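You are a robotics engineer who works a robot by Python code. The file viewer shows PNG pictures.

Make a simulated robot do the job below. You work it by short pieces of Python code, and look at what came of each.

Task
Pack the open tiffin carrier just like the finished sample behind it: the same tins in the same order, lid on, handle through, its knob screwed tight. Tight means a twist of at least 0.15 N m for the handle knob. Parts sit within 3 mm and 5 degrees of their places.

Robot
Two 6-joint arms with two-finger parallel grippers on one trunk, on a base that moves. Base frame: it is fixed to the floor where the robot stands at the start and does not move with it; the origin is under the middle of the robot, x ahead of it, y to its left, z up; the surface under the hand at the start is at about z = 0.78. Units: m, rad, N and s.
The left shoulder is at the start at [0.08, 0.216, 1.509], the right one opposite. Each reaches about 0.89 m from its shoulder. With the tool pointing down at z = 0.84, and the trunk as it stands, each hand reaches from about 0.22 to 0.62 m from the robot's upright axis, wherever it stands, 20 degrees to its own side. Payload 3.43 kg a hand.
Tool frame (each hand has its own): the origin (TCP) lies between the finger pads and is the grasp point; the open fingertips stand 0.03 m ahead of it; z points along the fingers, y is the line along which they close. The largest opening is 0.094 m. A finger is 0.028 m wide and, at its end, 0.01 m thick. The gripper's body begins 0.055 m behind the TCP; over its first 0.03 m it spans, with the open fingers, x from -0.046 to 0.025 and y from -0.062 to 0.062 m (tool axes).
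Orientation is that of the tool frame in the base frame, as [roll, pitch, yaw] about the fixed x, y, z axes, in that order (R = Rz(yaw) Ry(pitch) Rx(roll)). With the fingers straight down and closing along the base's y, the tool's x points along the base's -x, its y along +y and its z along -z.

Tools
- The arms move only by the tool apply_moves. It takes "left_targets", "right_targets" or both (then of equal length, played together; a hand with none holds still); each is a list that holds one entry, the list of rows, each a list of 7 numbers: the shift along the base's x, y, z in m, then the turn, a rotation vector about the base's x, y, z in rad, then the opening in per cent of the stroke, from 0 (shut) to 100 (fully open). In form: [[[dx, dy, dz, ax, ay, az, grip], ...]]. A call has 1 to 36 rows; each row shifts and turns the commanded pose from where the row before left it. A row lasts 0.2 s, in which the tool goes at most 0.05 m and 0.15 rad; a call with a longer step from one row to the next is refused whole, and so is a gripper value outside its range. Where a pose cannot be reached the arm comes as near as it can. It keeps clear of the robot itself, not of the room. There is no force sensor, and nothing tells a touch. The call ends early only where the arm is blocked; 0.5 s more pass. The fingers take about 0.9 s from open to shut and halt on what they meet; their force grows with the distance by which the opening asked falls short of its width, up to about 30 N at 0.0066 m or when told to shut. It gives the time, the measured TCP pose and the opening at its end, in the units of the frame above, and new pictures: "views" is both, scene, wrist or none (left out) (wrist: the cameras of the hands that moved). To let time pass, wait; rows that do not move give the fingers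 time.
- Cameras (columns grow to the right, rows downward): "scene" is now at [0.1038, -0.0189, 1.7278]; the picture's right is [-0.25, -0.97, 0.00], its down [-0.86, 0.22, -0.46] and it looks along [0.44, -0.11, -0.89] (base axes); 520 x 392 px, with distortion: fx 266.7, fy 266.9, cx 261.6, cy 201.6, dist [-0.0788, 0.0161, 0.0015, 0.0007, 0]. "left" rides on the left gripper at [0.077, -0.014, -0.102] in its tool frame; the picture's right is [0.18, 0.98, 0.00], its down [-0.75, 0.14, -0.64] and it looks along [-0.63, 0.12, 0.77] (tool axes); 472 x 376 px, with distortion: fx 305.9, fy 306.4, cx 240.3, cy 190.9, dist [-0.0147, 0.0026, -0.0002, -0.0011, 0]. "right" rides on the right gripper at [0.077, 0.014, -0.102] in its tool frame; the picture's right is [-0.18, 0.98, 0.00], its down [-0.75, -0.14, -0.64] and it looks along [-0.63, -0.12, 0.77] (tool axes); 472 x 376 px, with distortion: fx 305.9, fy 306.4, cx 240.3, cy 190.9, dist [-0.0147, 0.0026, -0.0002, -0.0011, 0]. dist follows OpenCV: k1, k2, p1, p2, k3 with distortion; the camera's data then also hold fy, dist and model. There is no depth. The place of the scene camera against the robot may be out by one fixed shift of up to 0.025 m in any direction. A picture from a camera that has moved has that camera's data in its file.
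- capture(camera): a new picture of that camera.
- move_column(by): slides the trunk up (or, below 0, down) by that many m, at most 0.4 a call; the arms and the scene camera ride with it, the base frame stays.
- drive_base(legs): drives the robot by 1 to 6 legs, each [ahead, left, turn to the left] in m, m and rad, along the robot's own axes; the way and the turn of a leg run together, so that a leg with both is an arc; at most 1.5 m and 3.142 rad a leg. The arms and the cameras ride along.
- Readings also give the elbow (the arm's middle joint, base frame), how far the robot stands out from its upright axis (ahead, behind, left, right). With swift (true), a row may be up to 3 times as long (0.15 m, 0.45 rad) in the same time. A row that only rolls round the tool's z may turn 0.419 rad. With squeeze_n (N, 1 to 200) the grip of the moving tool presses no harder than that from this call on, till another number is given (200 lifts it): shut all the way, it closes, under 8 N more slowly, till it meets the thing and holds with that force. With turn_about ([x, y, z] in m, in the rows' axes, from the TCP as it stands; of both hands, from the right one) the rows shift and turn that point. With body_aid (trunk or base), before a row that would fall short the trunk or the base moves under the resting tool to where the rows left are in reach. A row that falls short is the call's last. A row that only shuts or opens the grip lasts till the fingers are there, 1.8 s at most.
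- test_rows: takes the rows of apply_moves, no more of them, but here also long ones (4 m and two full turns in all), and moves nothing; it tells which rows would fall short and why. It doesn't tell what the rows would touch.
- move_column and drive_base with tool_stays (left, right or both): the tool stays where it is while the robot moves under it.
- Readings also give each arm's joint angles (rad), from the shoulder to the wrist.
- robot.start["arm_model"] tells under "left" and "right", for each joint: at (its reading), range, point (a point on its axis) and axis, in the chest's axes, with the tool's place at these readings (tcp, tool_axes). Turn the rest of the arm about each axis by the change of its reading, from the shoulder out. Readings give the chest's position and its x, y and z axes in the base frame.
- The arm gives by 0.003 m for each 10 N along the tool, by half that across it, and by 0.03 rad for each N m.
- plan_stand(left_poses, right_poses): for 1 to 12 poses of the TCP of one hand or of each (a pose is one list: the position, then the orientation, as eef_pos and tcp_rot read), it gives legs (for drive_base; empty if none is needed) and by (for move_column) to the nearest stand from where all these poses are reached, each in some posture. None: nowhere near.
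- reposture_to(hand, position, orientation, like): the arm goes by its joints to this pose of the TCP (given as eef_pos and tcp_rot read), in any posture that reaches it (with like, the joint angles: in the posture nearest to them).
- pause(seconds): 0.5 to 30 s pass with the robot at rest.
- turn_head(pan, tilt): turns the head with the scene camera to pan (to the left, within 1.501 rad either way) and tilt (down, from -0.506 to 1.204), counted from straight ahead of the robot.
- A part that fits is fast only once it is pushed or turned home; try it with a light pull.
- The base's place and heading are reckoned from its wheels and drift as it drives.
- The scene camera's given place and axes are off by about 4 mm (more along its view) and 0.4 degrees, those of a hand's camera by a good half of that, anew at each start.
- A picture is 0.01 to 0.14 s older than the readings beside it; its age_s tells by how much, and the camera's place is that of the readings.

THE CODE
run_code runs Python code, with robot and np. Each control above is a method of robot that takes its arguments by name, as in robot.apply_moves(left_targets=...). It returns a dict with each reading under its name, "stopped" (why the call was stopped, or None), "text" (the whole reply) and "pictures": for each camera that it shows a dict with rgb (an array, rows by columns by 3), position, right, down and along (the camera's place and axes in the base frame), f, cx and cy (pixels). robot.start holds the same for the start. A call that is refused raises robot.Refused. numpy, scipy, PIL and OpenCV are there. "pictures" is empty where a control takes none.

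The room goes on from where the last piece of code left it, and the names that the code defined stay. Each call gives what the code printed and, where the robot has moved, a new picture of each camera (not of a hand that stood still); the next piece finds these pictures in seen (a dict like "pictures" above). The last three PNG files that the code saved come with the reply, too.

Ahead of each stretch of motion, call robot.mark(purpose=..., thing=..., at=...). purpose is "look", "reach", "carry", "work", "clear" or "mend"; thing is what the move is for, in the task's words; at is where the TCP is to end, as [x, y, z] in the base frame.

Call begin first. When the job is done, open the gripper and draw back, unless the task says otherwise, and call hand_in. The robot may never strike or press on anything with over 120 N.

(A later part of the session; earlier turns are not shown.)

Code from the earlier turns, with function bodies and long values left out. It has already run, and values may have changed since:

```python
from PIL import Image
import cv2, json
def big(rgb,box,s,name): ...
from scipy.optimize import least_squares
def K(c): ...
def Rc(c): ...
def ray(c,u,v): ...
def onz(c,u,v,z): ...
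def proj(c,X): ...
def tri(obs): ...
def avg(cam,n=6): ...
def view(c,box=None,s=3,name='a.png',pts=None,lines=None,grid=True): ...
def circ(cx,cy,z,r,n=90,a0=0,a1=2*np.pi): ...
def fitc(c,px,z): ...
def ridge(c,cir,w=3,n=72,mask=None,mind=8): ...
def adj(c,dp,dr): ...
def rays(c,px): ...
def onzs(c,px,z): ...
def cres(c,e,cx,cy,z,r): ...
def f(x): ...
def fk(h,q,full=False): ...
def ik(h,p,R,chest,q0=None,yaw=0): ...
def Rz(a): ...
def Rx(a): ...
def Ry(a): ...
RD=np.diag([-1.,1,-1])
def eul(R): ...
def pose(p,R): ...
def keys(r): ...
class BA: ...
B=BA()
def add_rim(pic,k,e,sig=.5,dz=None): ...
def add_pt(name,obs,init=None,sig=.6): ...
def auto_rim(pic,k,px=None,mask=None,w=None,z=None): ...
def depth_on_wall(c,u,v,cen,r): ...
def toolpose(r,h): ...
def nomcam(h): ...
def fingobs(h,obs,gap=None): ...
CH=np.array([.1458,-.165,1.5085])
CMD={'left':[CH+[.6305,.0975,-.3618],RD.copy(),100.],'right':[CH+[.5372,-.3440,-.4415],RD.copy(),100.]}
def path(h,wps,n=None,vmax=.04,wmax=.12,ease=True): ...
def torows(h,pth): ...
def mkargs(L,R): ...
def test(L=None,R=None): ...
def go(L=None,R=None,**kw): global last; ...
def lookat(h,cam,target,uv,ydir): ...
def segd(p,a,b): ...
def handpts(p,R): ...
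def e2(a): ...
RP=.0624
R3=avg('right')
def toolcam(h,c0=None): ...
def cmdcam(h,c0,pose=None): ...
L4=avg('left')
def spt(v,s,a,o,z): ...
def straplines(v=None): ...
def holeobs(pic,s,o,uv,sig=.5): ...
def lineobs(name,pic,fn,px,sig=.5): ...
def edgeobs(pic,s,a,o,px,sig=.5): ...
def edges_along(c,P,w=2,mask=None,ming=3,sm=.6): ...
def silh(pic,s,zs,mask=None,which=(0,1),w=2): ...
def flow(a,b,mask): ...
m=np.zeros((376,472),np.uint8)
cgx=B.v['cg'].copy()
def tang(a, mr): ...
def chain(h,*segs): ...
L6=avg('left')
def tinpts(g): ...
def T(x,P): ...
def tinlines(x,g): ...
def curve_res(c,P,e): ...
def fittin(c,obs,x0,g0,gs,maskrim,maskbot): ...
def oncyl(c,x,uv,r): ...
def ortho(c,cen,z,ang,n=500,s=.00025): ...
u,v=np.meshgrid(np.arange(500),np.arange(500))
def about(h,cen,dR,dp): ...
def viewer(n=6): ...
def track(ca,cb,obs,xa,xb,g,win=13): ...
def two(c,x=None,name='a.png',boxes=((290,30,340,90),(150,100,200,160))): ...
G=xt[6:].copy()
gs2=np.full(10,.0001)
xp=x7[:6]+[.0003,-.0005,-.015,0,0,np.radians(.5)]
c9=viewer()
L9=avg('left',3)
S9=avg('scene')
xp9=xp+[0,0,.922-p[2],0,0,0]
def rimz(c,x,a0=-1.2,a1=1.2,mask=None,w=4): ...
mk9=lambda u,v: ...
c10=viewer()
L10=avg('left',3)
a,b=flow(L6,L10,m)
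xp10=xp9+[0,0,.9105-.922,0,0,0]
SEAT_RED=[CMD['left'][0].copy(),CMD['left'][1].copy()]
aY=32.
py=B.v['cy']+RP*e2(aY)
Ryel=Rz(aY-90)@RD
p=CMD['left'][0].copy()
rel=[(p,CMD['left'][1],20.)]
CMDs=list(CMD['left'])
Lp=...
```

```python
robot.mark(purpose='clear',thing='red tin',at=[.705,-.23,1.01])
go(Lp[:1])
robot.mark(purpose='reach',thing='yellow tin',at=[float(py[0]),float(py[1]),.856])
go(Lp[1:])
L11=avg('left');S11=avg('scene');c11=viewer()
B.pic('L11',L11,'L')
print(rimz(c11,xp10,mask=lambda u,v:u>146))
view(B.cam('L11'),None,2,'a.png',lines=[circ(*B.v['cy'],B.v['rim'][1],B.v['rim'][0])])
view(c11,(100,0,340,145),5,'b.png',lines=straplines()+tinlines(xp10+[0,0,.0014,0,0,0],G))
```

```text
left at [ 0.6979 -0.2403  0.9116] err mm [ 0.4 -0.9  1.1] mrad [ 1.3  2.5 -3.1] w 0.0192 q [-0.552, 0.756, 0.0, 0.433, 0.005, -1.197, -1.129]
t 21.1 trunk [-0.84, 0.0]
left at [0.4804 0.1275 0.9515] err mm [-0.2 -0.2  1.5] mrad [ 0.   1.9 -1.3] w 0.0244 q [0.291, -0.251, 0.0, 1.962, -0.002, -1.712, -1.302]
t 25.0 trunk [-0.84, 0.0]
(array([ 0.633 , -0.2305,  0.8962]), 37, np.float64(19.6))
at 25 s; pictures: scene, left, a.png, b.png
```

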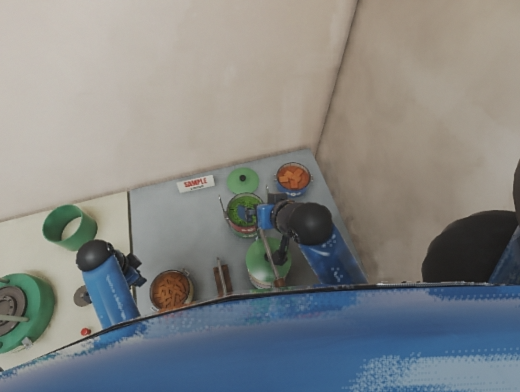

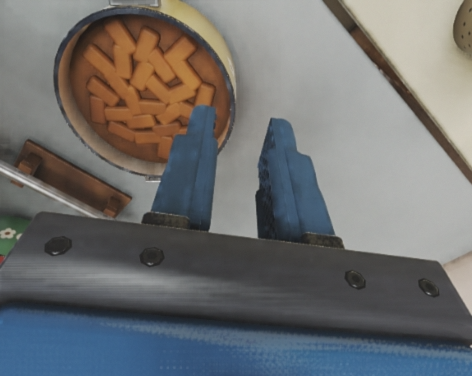

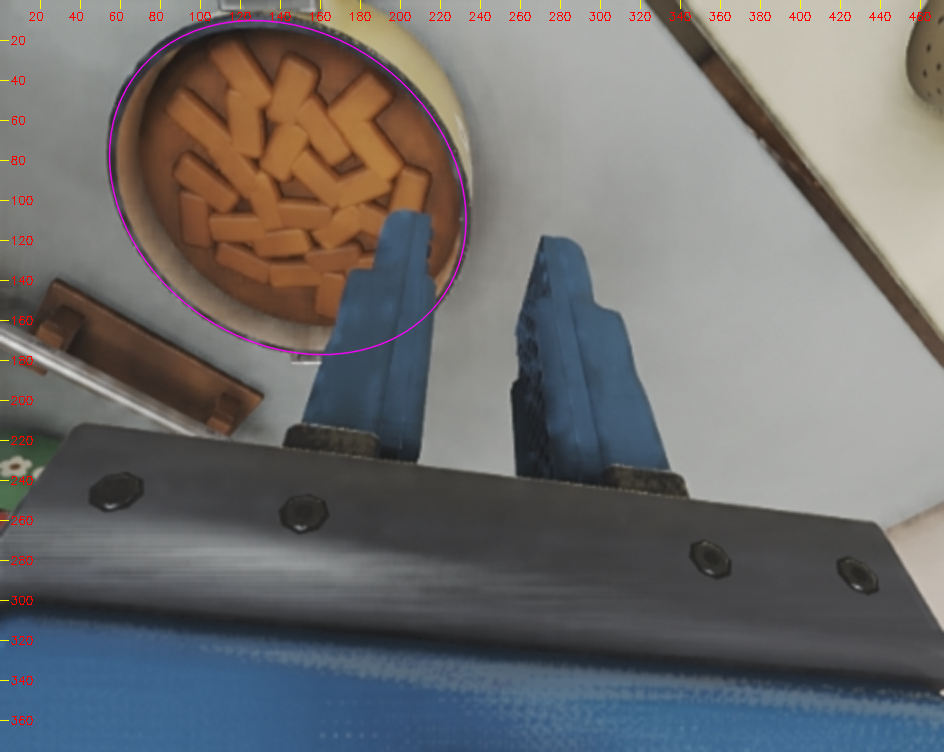

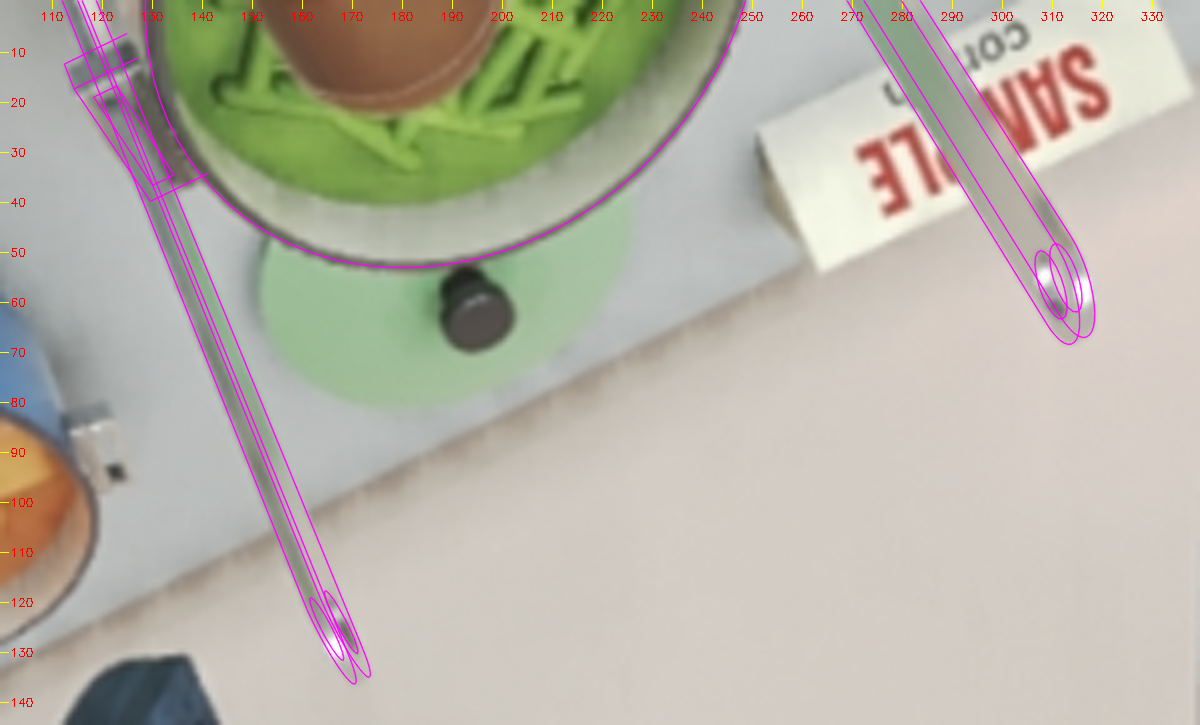

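```python
mY=lambda u,v:not(158<u<220 and v>100)
eY=auto_rim('L11','y',mask=mY,w=4); add_rim('L11','y',eY,sig=.8)
c=cmdcam('left',L11)
for z in(.839,.841,.843): print(np.array(fitc(c,eY,z)))
ims=[]
for b in((100,0,170,25),(120,165,190,190)):
    view(c,b,14,'a.png'); ims.append(np.array(Image.open('a.png')))
Image.fromarray(np.vstack(ims)).save('a.png')
view(c,(0,125,150,250),7,'b.png')
```

```text
[0.4449 0.0655 0.839  0.0645]
[0.4448 0.0666 0.841  0.0639]
[0.4446 0.0677 0.843  0.0633]
at 25 s; pictures: a.png, b.png
```

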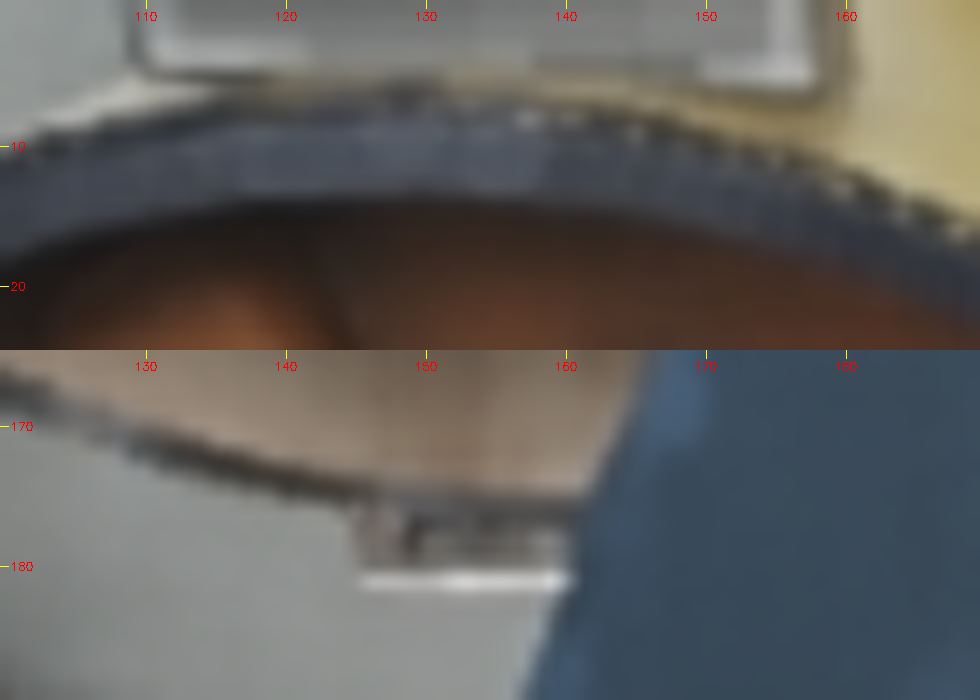

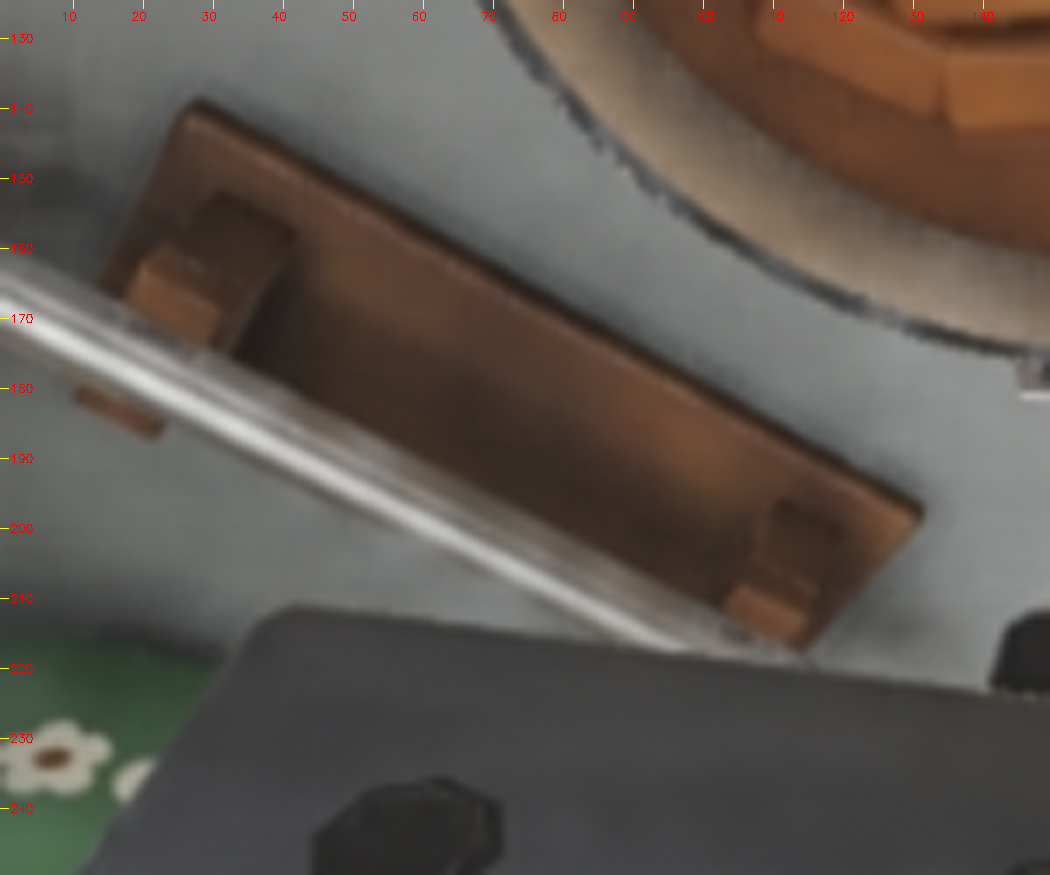

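```python
cy_=np.array([.4448,.0667])
X=[onz(c,*uv,.8322)[:2]-cy_ for uv in[(145.3,181.6),(110,4),(158,5.5)]]
angs=[np.degrees(np.arctan2(x[1],x[0])) for x in X]; print(angs,[np.linalg.norm(x) for x in X])
earY=np.mean([angs[0]+np.degrees(np.arctan(.0155/.0778)),(angs[1]+angs[2])/2-180]); print(angs[0]+11.27,(angs[1]+angs[2])/2-180,earY)
aY=earY+90-8; py=cy_+RP*e2(aY); Ryel=Rz(aY-90)@RD; print(py)
Lp=path('left',[([*py,.895],Ryel,18),([*py,.8555],None,14)],n=5)
Lp+=[(Lp[-1][0],Lp[-1][1],0.)]
robot.mark(purpose='reach',thing='yellow tin',at=[float(py[0]),float(py[1]),.8555])
go(Lp)
L12=avg('left')
c12=cmdcam('left',L12)
view(c12,None,2,'a.png',lines=[circ(*cy_,.8415,.0637)])
```

```text
[np.float64(-61.02803482422191), np.float64(143.68146244173997), np.float64(117.57318914471277)] [np.float64(0.07912294200195057), np.float64(0.066180652678549), np.float64(0.06632855213385754)]
-49.75803482422191 -49.37267420677364 -49.5666351643991
[0.4975 0.1002]
left at [0.4976 0.101  0.856 ] err mm [0.1 0.8 0.5] mrad [ 1.2  0.  -1.9] w 0.0039 q [0.18, -0.192, 0.0, 1.611, 0.0, -1.419, -1.185]
t 27.7 trunk [-0.84, 0.0]
at 28 s; pictures: scene, left, a.png
```

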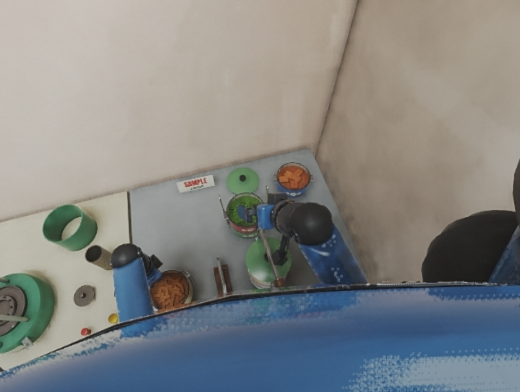

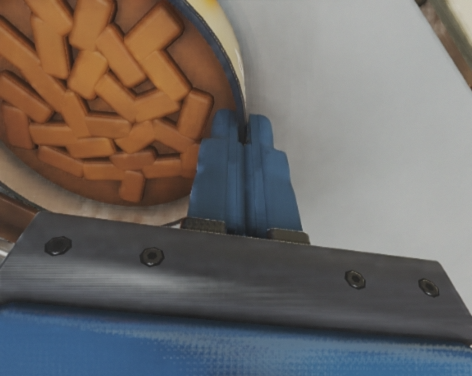

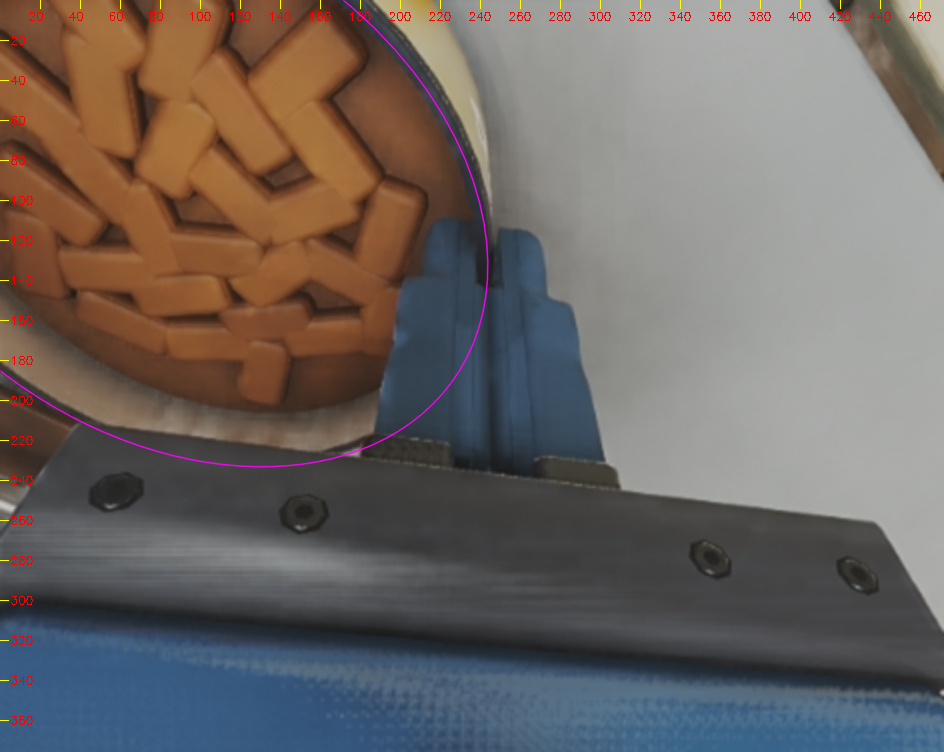

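```python
o3=ortho(c,cy_,.826,earY); o6=ortho(c12,cy_,.826,earY)
mk=((o3['rgb'].sum(2)>0)&(o6['rgb'].sum(2)>0)).astype(np.uint8)*255; mk=cv2.erode(mk,np.ones((25,25))); mk[np.hypot(u-250,v-250)>180]=0
a,b=flow(o3,o6,mk); M,inl=cv2.estimateAffinePartial2D(a-250,b-250,ransacReprojThreshold=2.5); dyaw=np.degrees(np.arctan2(M[1,0],M[0,0])); print(len(a),inl.sum(),dyaw,np.hypot(M[0,0],M[1,0]),M[:,2]*.25)
for cc in (toolcam('left',L4),toolcam('left',L12)):
    e=ridge(cc,(0,-.0624,.014,.0637),w=9,n=180,mask=lambda u,v:3<u and 3<v<205 and not(u>190 and v>100)); print(len(e),np.array(fitc(cc,e,.014)))
print(SEAT_RED[0],np.degrees(eul(SEAT_RED[1])))
```

```text
60 44 -1.8500353575417041 1.0029563331132154 [-1.9403 -0.3954]
19 [ 0.004  -0.0658  0.014   0.063 ]
23 [-0.0008 -0.0634  0.014   0.0646]
[ 0.6975 -0.2394  0.9105] [-179.427    0.      84.   ]
at 28 s; pictures: none, as the robot has not moved
```

```python
cen=np.r_[cgx,0]; pY=cen+Rz(-.48)@(SEAT_RED[0]-cen)+[-.0005,-.0002,0]; RY=Rz(-.48)@SEAT_RED[1]
p=CMD['left'][0].copy()
Lp=chain('left',([(p+[0,0,.035],None),([.58,.08,.99],Rz(25-90)@RD),([.70,.01,1.09],Rz(15-90)@RD),([.725,-.08,1.12],Rz(7-90)@RD),([*pY[:2],1.118],RY)],dict(vmax=.038,wmax=.10)),([([*pY[:2],1.058],None)],dict(n=4)))
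for q,R,g in Lp:
    cen=q+R@[0,-RP,.0755]; print(np.round(q,3),np.round(cen,3),round(np.hypot(*(cen[:2]-B.v['stL'][:2]))-.0645,3))
test(Lp)
```

```text
[0.497 0.1   0.874] [0.445 0.067 0.798] 0.23
[0.5   0.1   0.906] [0.447 0.067 0.83 ] 0.229
[0.519 0.096 0.934] [0.464 0.065 0.859] 0.217
[0.546 0.089 0.961] [0.491 0.061 0.885] 0.198
[0.575 0.082 0.985] [0.518 0.055 0.909] 0.179
[0.6   0.073 1.008] [0.543 0.048 0.933] 0.162
[0.628 0.062 1.031] [0.57  0.039 0.956] 0.144
[0.656 0.048 1.053] [0.597 0.027 0.978] 0.126
[0.681 0.031 1.073] [0.621 0.012 0.997] 0.108
[0.699 0.012 1.089] [ 0.639 -0.005  1.013] 0.091
[ 0.712 -0.014  1.103] [ 0.651 -0.028  1.028] 0.068
[ 0.722 -0.049  1.116] [ 0.66  -0.059  1.04 ] 0.039
[ 0.725 -0.084  1.12 ] [ 0.663 -0.091  1.045] 0.01
[ 0.724 -0.118  1.12 ] [ 0.662 -0.122  1.045] -0.017
[ 0.721 -0.152  1.12 ] [ 0.658 -0.153  1.045] -0.039
[ 0.714 -0.187  1.119] [ 0.652 -0.184  1.044] -0.034
[ 0.704 -0.222  1.119] [ 0.641 -0.217  1.044] -0.007
[ 0.697 -0.24   1.118] [ 0.634 -0.233  1.043] 0.009
[ 0.697 -0.24   1.108] [ 0.634 -0.233  1.033] 0.009
[ 0.697 -0.24   1.088] [ 0.634 -0.233  1.013] 0.009
[ 0.697 -0.24   1.068] [ 0.634 -0.233  0.993] 0.009
[ 0.697 -0.24   1.058] [ 0.634 -0.233  0.983] 0.009
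left hand would fall short: row 10, 11, 12 (row 10: joint 5 at its end (1 is at the shoulder); short by 0.011 m and 0.017 rad; another posture of the arm reaches the last pose; with body_aid the robot looks for a place from which the rows are in reach)
at 28 s; pictures: scene
```

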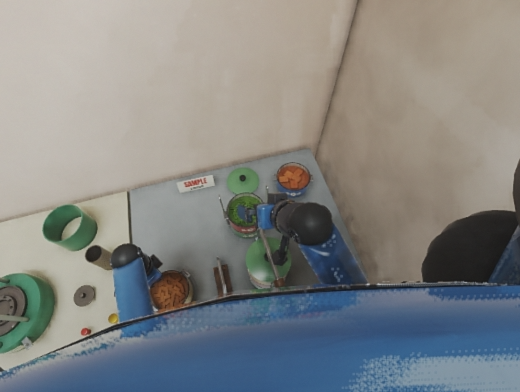

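```python
Lp=chain('left',([(p+[0,0,.035],None),([.60,.08,.98],Rz(25-90)@RD),([.735,.01,1.08],Rz(15-90)@RD),([.742,-.08,1.118],Rz(7-90)@RD),([*pY[:2],1.118],RY)],dict(vmax=.038,wmax=.10)),([([*pY[:2],1.058],None)],dict(n=4)))
t=robot.test_rows(**mkargs(Lp,None))['text']; print(t)
if t.startswith('every'):
    robot.mark(purpose='carry',thing='yellow tin',at=[float(pY[0]),float(pY[1]),.966])
    go(Lp)
    c13=viewer(); L13=avg('left')
    a,b=flow(L12,L13,m); print(np.median(b-a,0),np.std(b-a,0))
    xp=np.array([.6331,-.2325,1.043,0,0,-.0104])
    two(c13,None,'a.png');two(c13,np.r_[xp,G],'b.png')
```

```text
every row is in reach
left at [ 0.6976 -0.2401  1.058 ] err mm [0.7 0.  0. ] mrad [-2.8  1.9  0.3] w 0.0039 q [-0.552, 0.606, 0.0, 1.18, 0.005, -1.794, -1.129]
t 33.3 trunk [-0.84, 0.0]
[ 0.2121 -0.2461] [1.2653 0.9996]
at 33 s; pictures: scene, left, a.png, b.png
```

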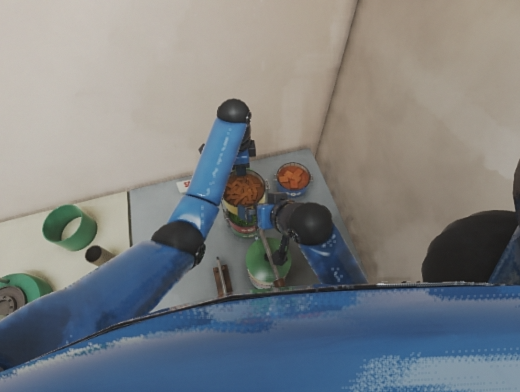

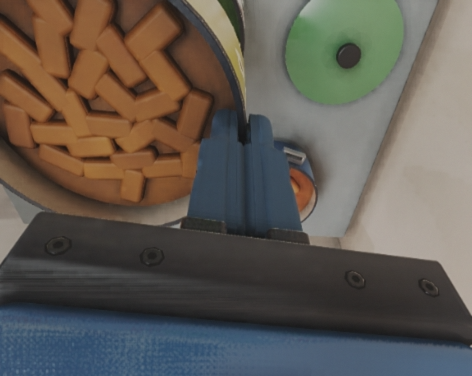

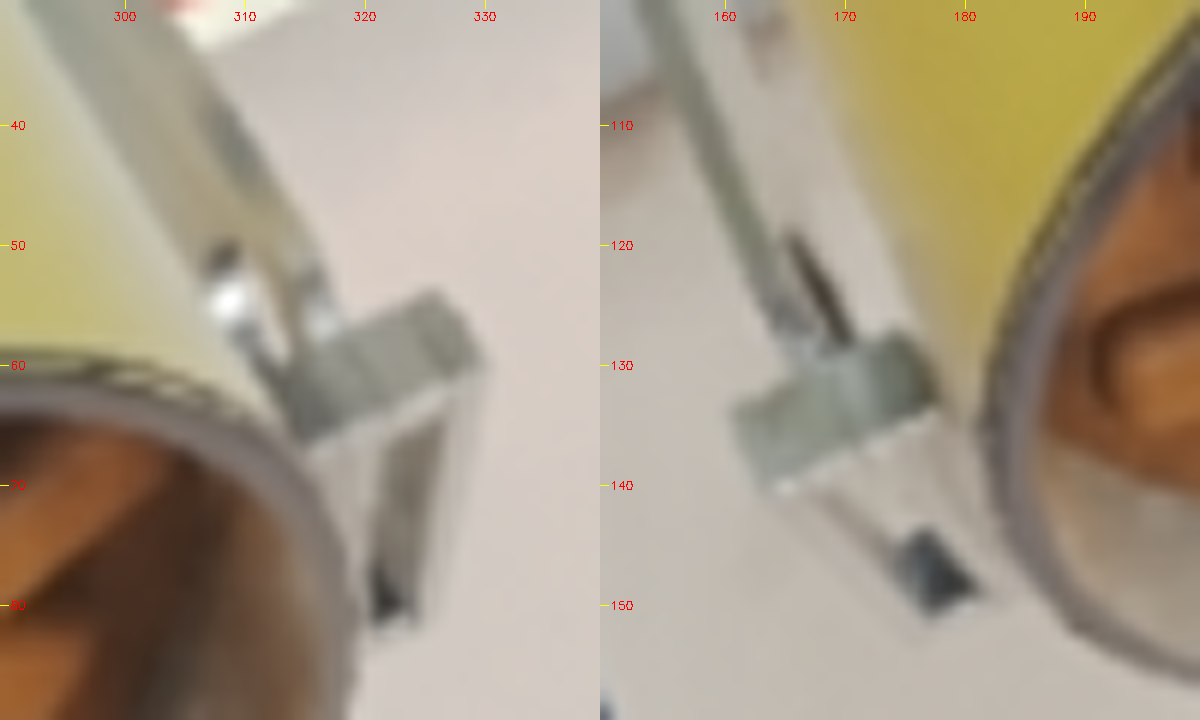

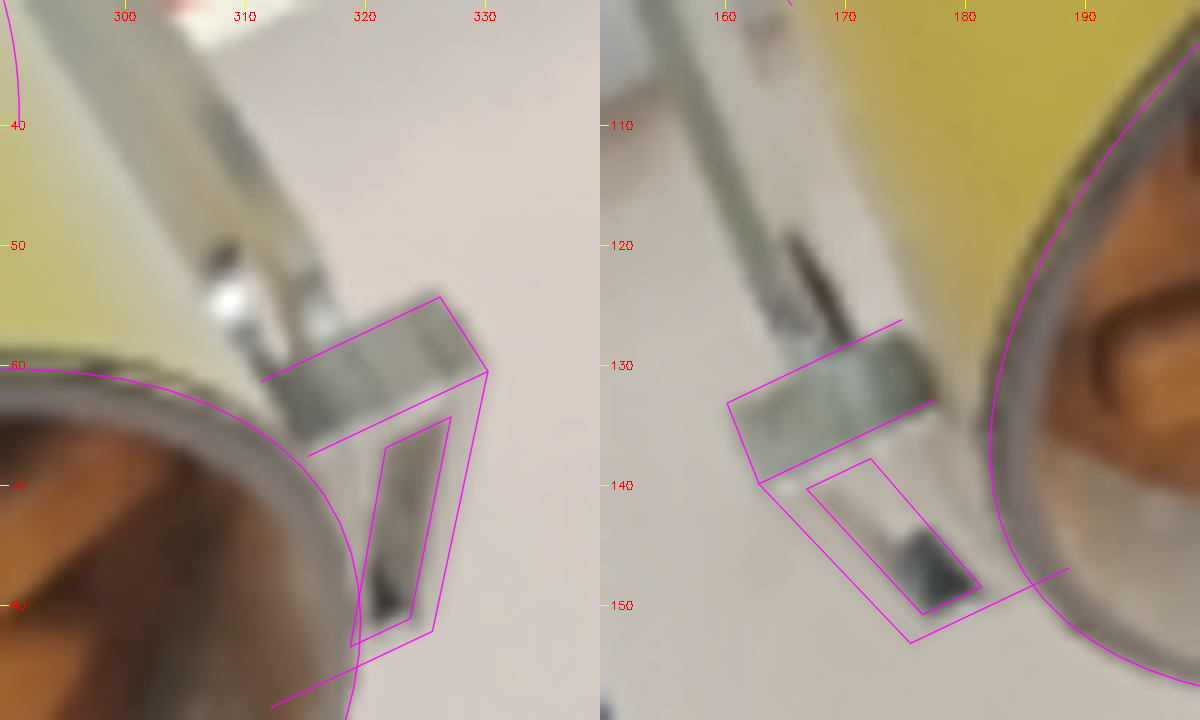

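```python
obs13=dict(Lnob=(326.2,53.5),Lnot=(330.1,59.5),Lsni=(321.8,66.3),Lsno=(327,63.8),Lsfo=(323.7,81),Rnob=(160.3,133.6),Rnot=(163.1,140.4),Rsno=(166.7,140.7),Rsfo=(176.7,151.3),Rsfi=(181.5,148.7))
x13=fittin(c13,obs13,xp,G,gs2,lambda u,v:not(230<u<274),None)
view(c13,(150,0,345,170),6,'a.png',lines=tinlines(x13,G))
```

```text
cost 5.7 21 24 pose [ 0.6326 -0.2324  1.0432 -0.0053 -0.0043 -0.0086] +- [0.3 0.2 0.2 3.6 3.9 6.5]
geom [0.0647 0.0778 0.0729 0.0025 0.0155 0.0121 0.009  0.0069 0.0648 0.0552]
 loop - strap top, mm [-0.5  0.1  3.9]
 loop - strap top, mm [-0.3 -0.1  4.6]
at 33 s; pictures: a.png
```

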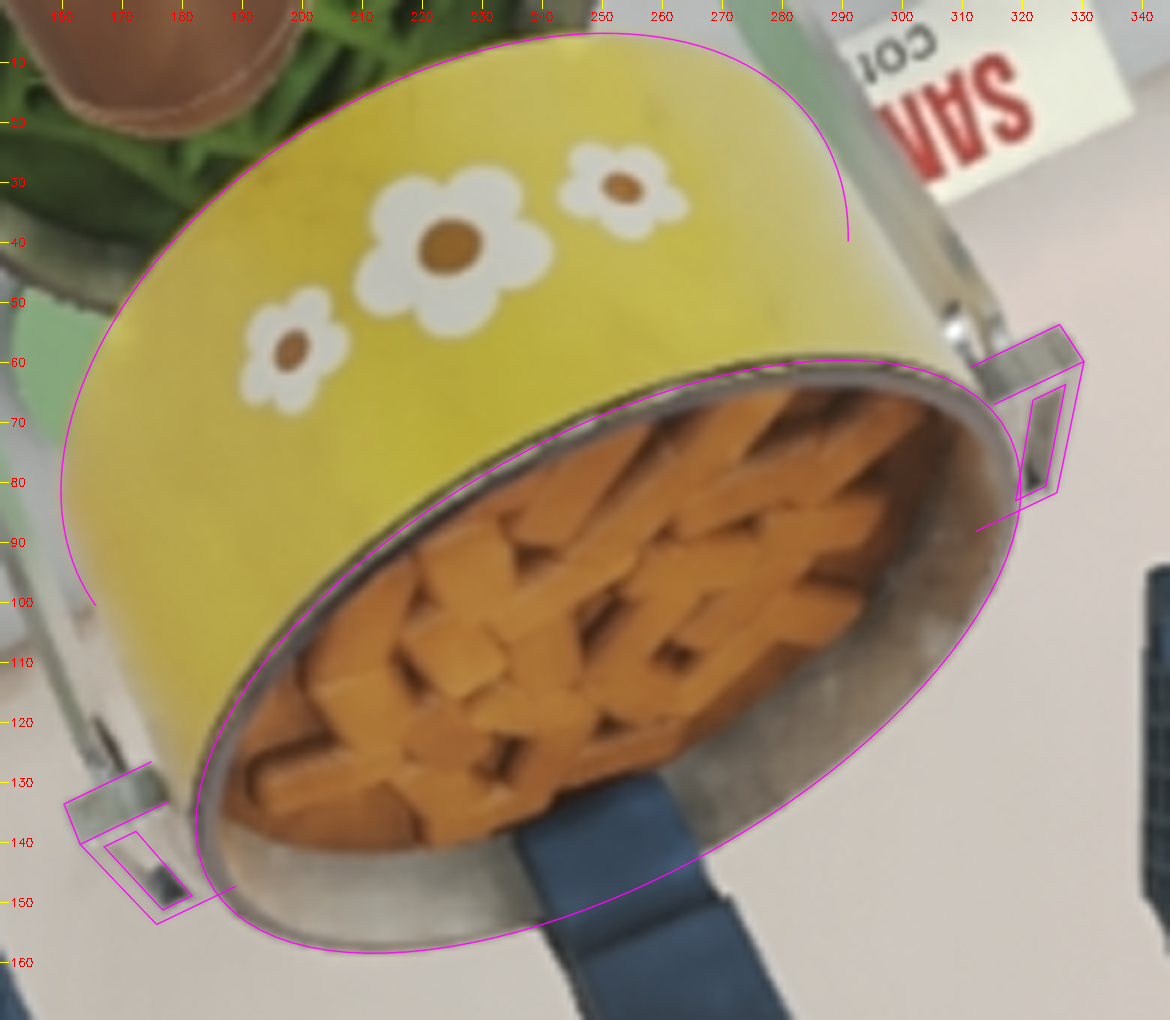

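```python
p=CMD['left'][0].copy(); R=CMD['left'][1]
go([(p+[.0002,0,-d],R,0) for d in(.004,.010,.017)])
c14=viewer(); L14=avg('left',3)
xp=x13[:6]+[.0002,0,-.017,0,0,0]
two(c14,None,'a.png',((285,20,335,80),(145,90,195,150)));two(c14,np.r_[xp,G],'b.png',((285,20,335,80),(145,90,195,150)))
a,b=flow(L13,L14,m); print(np.median(b-a,0),np.std(b-a,0))
```

```text
left at [ 0.6959 -0.2404  1.0403] err mm [-1.2 -0.3 -0.7] mrad [-2.8  1.9  0.3] w 0.0039 q [-0.552, 0.6, 0.0, 1.136, 0.005, -1.744, -1.129]
t 34.3 trunk [-0.84, 0.0]
[-0.0059 -0.0049] [0.1767 0.1181]
at 34 s; pictures: scene, left, a.png, b.png
```

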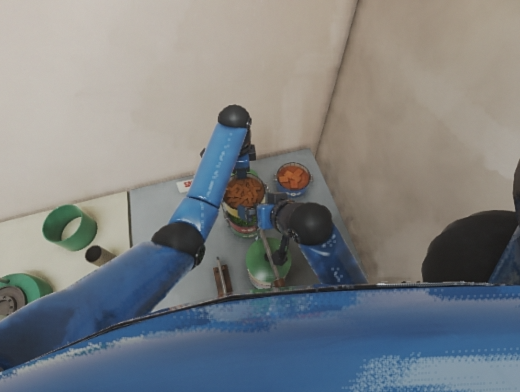

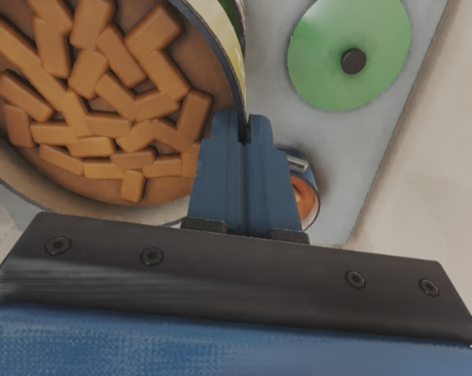

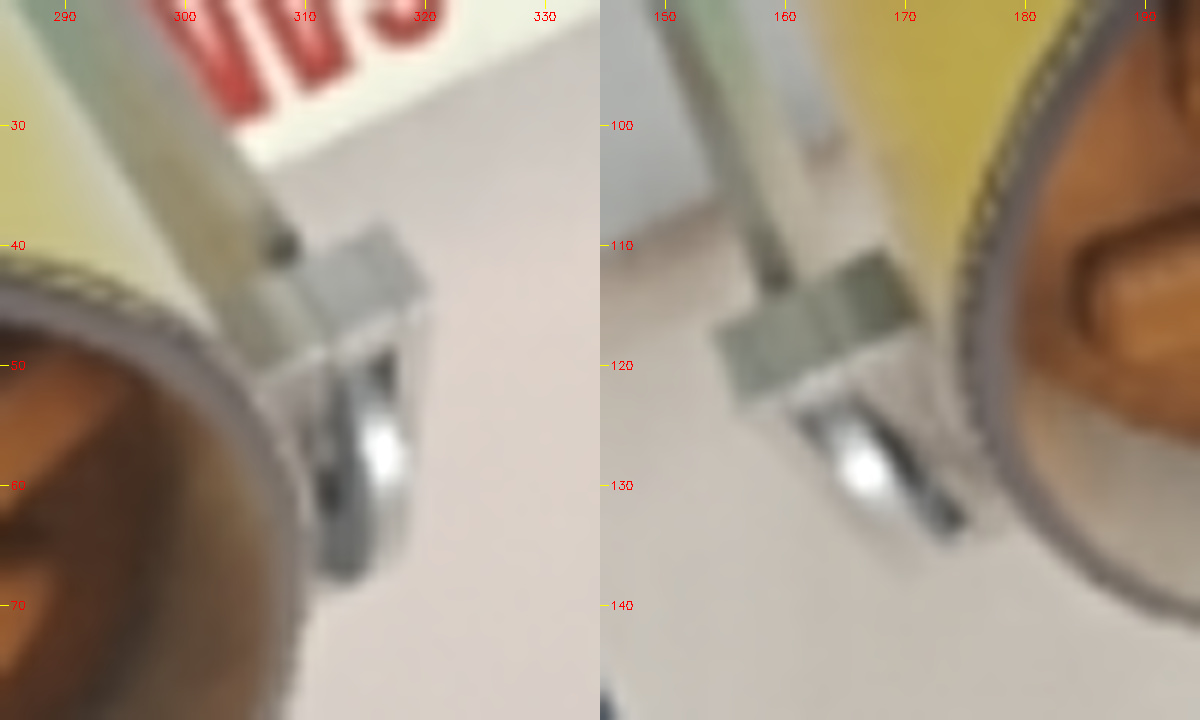

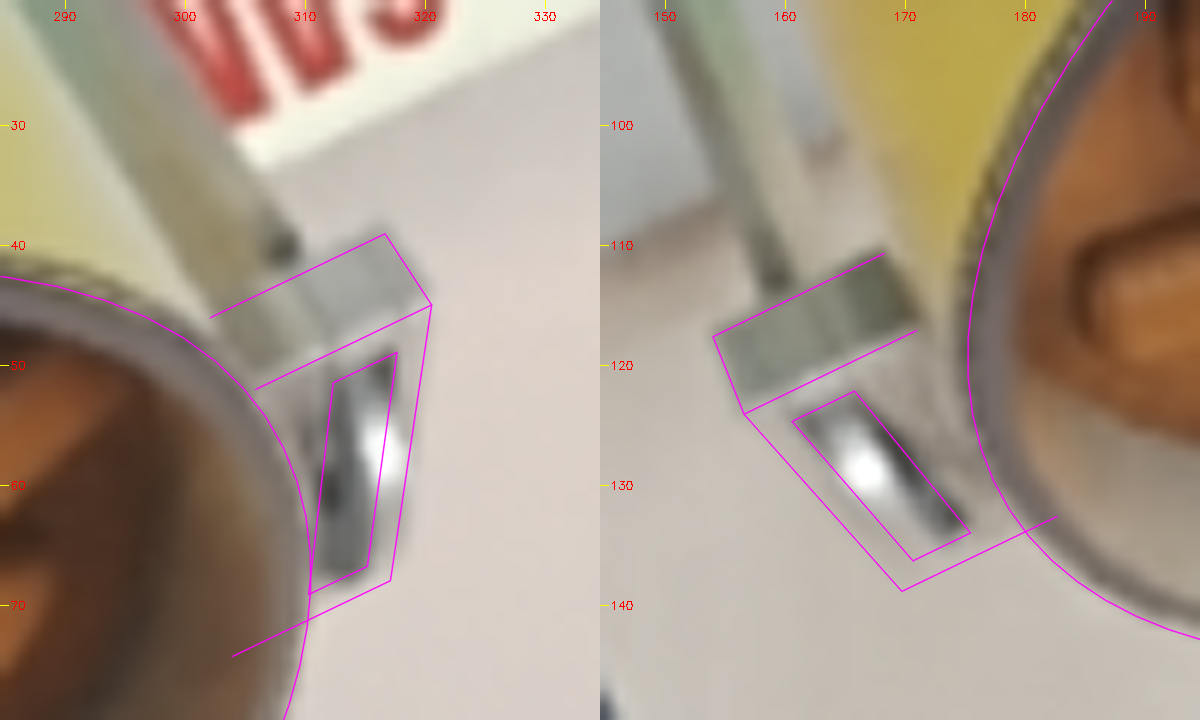

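```python
p=CMD['left'][0].copy()
Lp=chain('left',([([p[0],p[1],.974],None)],dict(n=4)),([([p[0],p[1],.965],None)],dict(n=2)))
go(Lp)
c15=viewer(); L15=avg('left',3)
a,b=flow(L13,L15,m); print(np.median(b-a,0),np.std(b-a,0))
xp15=xp+[0,0,.965-p[2],0,0,0]
print(xp15,rimz(c15,xp15,mask=lambda u,v:not(205<u<245),w=2.5))
view(c15,(100,0,340,145),5,'a.png',lines=straplines()+tinlines(xp15,G))
```

```text
left at [ 0.6971 -0.2416  0.969 ] err mm [-0.  -1.5  4. ] mrad [-3.  -0.1  0.3] w 0.0039 q [-0.552, 0.627, 0.0, 0.857, 0.005, -1.494, -1.131]
t 35.8 trunk [-0.84, 0.0]
[-0.0702 -0.0196] [4.4377 0.9236]
[ 0.6328 -0.2324  0.9502 -0.0053 -0.0043 -0.0086] (array([ 0.6328, -0.232 ,  0.9525]), 24, np.float64(21.1))
at 36 s; pictures: scene, left, a.png
```

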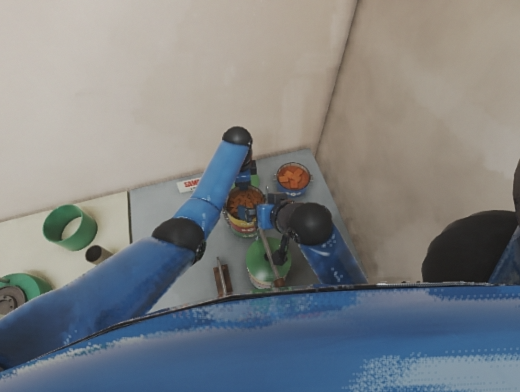

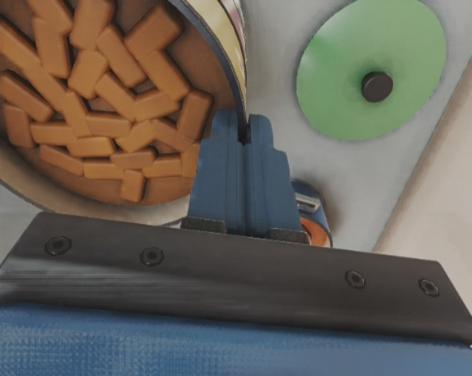

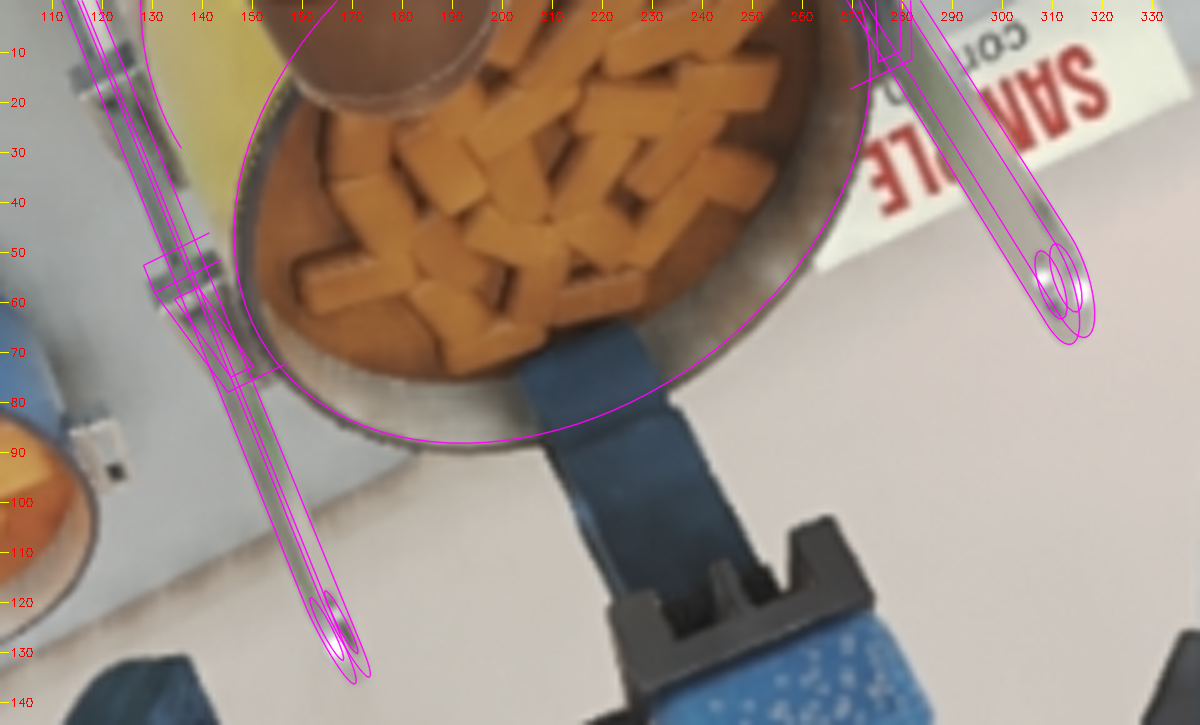

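```python
for n,cc in dict(L6=L6,L10=L10,L15=L15).items(): B.pic(n,cc,'L')
view(L10,(290,0,472,185),5,'a.png');view(R3,(140,5,240,90),10,'b.png');view(L6,(275,0,420,110),6,'c.png')
```

```text
at 36 s; pictures: a.png, b.png, c.png
```

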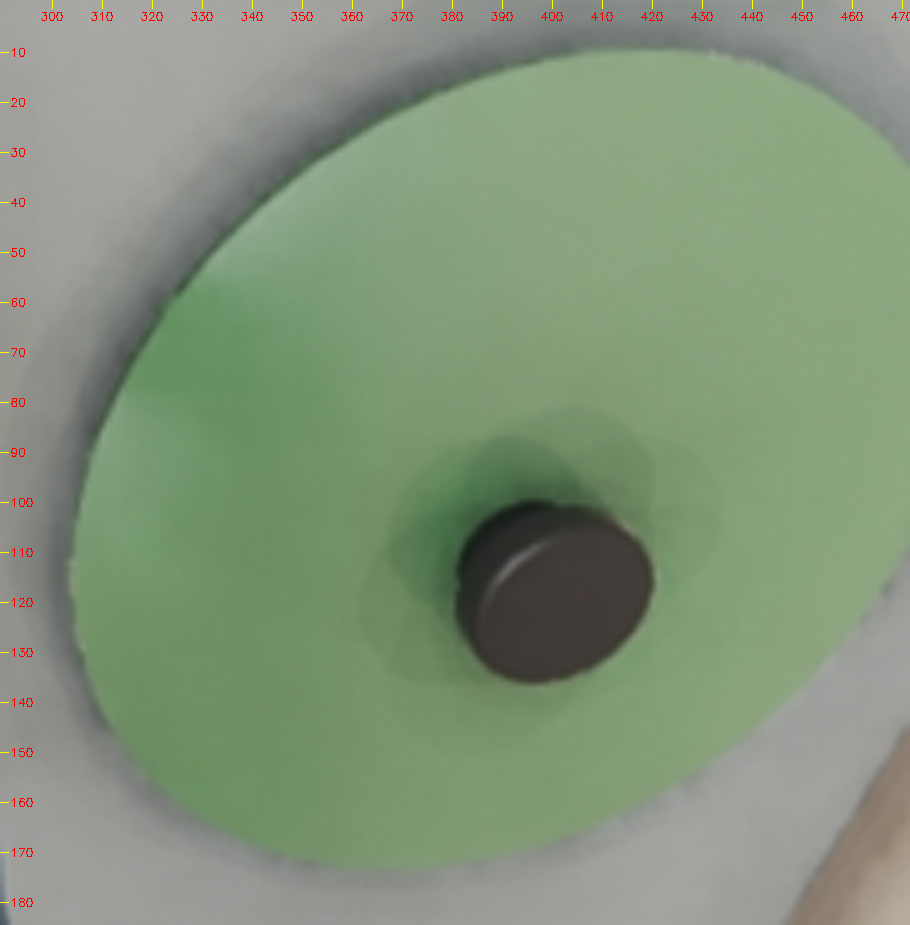

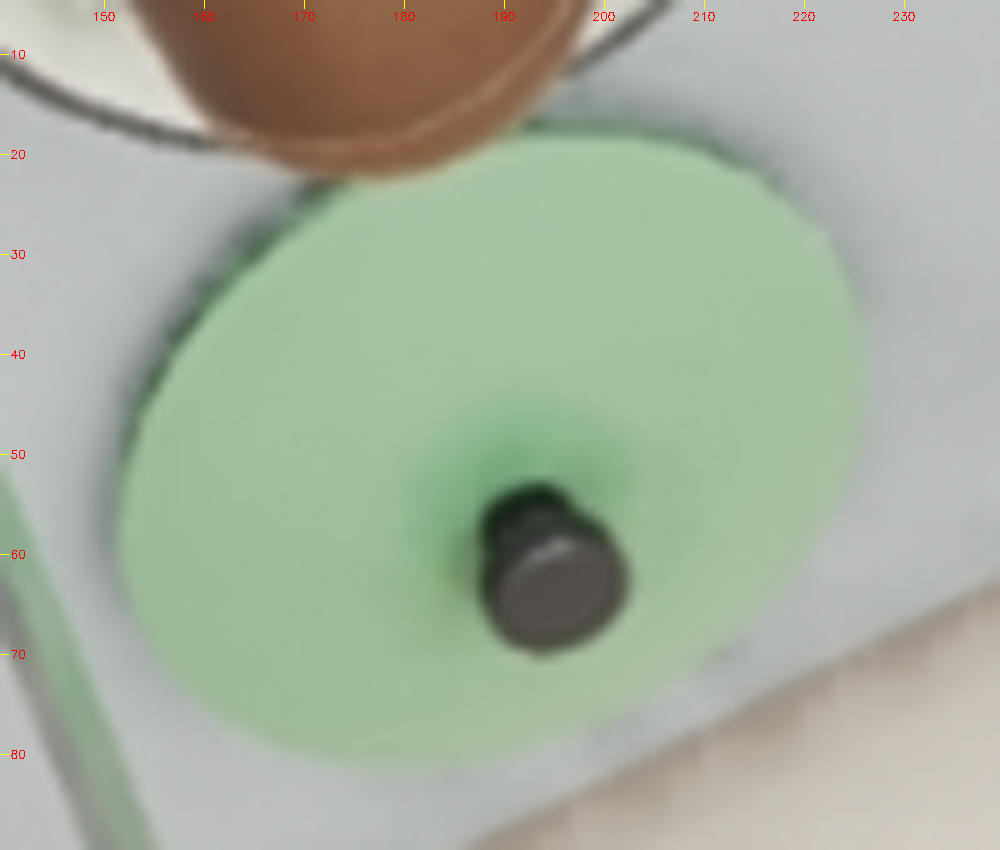

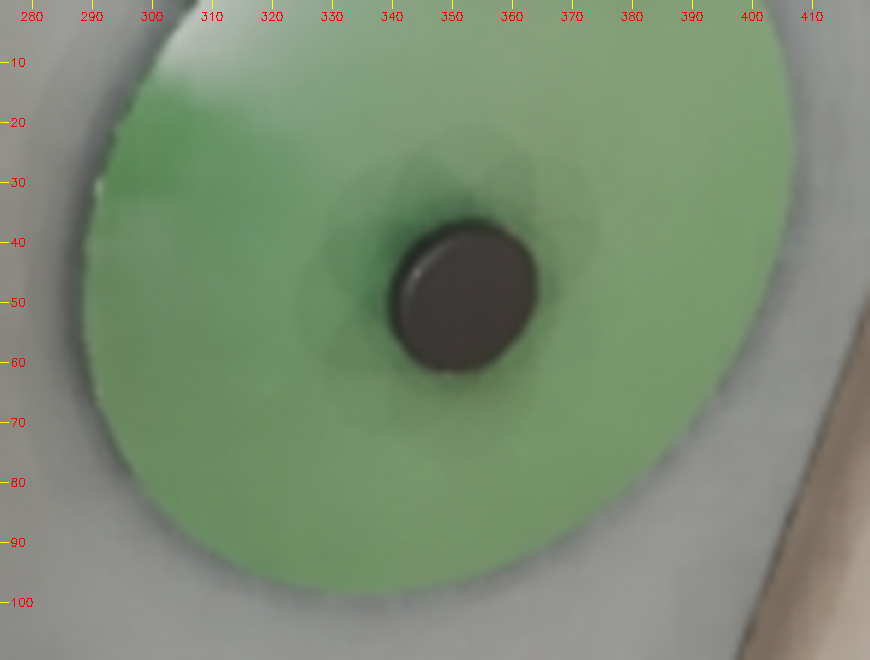

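```python
B.add('lid',[.8147,-.256,.788,.0648])
def chroma(c):
    c=dict(c); a=c['rgb'].astype(float); g=np.clip(128+600*(a[...,1]-(a[...,0]+a[...,2])/2)/(a.sum(2)/3+5),0,255); c['rgb']=np.dstack([g,g,g]); return c
for pic,mk in dict(L10=None,L6=None,L15=None,R3=lambda u,v:v>26,R2=lambda u,v:u>400 and v<139 or 430<u,L2=None,R0=lambda u,v:u<292 or 305<u<345 and v<190).items():
    c=B.cam(pic); cir=tuple(B.v['lid'])
    for w in(6,2.5):
        e=edges_along(chroma(c),circ(*cir,n=60),w=w,mask=mk,ming=8); rr=np.abs(cres(c,e,*fitc(c,e,.788))); e=e[rr<max(.6,2.5*np.median(rr))]; cir=fitc(c,e,.788)
    print(pic,len(e),np.array(cir))
    B.obs['lid'+pic]=(lambda pic,e:lambda v,C:cres(C[pic],e,*v['lid'])/(.6*max(1,np.sqrt(len(e)/20))))(pic,e)
add_pt('lidk',dict(L10=(402.5,120.3),L6=(353,49.8)),sig=.7)
B.obs['lidtie']=lambda v,C:(v['lidk'][:2]-v['lid'][:2])/.0005
B.solve(); B.show('lid','lidk','mL','mR','cg','car','rim','knob','sgA','sgB','pL10','pL6','pL15')
c=B.cam('L10'); z=B.v['lidk'][2]
print(fitc(c,[(420.3,115),(397,136.3),(406,101),(385,122),(413,129)],z-.001))
view(B.cam('R3'),(170,40,220,80),16,'b.png',lines=[circ(*B.v['lidk'][:2],z-d,r) for d,r in((0,.012),(.006,.012),(.02,.008))])
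```

```text
L10 47 [ 0.815  -0.2543  0.788   0.0664]
L6 43 [ 0.8146 -0.2554  0.788   0.0668]
L15 52 [ 0.8153 -0.2552  0.788   0.0666]
R3 44 [ 0.8144 -0.2559  0.788   0.0665]
R2 22 [ 0.8148 -0.2563  0.788   0.0669]
L2 34 [ 0.8143 -0.2557  0.788   0.0668]
R0 22 [ 0.8135 -0.2553  0.788   0.0666]
cost 153.6 {'e3L0': 2.0, 'edgeR1-1-1-1': 1.4}
lid [ 0.8155 -0.2557  0.7858  0.067 ] +- [0.7 0.7 1.2 0.2]
lidk [ 0.8159 -0.2554  0.812 ] +- [0.8 0.7 1.4]
mL [ 0.0001  0.001  -0.0002 -0.0027  0.0036 -0.0001] +- [0.4 0.5 1.  1.7 1.9 1.5]
mR [ 0.0008  0.0008  0.0013  0.0015 -0.0036 -0.0001] +- [0.3 0.5 1.  1.6 1.8 1.4]
cg [ 0.6335 -0.2325] +- [0.6 0.6]
car [-0.0127  0.0729  0.003   0.0109  1.0117] +- [3.8 0.2 0.2 0.2 1. ]
rim [0.0637 0.8407] +- [0.1 1.1]
knob [ 0.5445 -0.3988  0.7993] +- [1.1 1.  2.8]
sgA [ 0.8264 -0.1407  0.783 ] +- [1.3 0.8 2.1]
sgB [0.8268 0.0026 0.7845] +- [1.8 1.1 3.8]
pL10 [-0.0004 -0.0004  0.0002  0.      0.0002 -0.0001] +- [0.6 0.6 0.7 1.2 1.2 1.2]
pL6 [ 0.0004  0.0001 -0.0003  0.0001 -0.0001  0.0001] +- [0.7 0.7 0.8 1.1 1.1 1.2]
pL15 [-0.0004  0.0001 -0.      0.0001  0.0003 -0.    ] +- [0.6 0.6 0.7 1.1 1.1 1.2]
(np.float64(0.8162239627205061), np.float64(-0.25502813332889585), np.float64(0.8110326685271806), np.float64(0.013156281617608833))
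at 36 s; pictures: b.png
```

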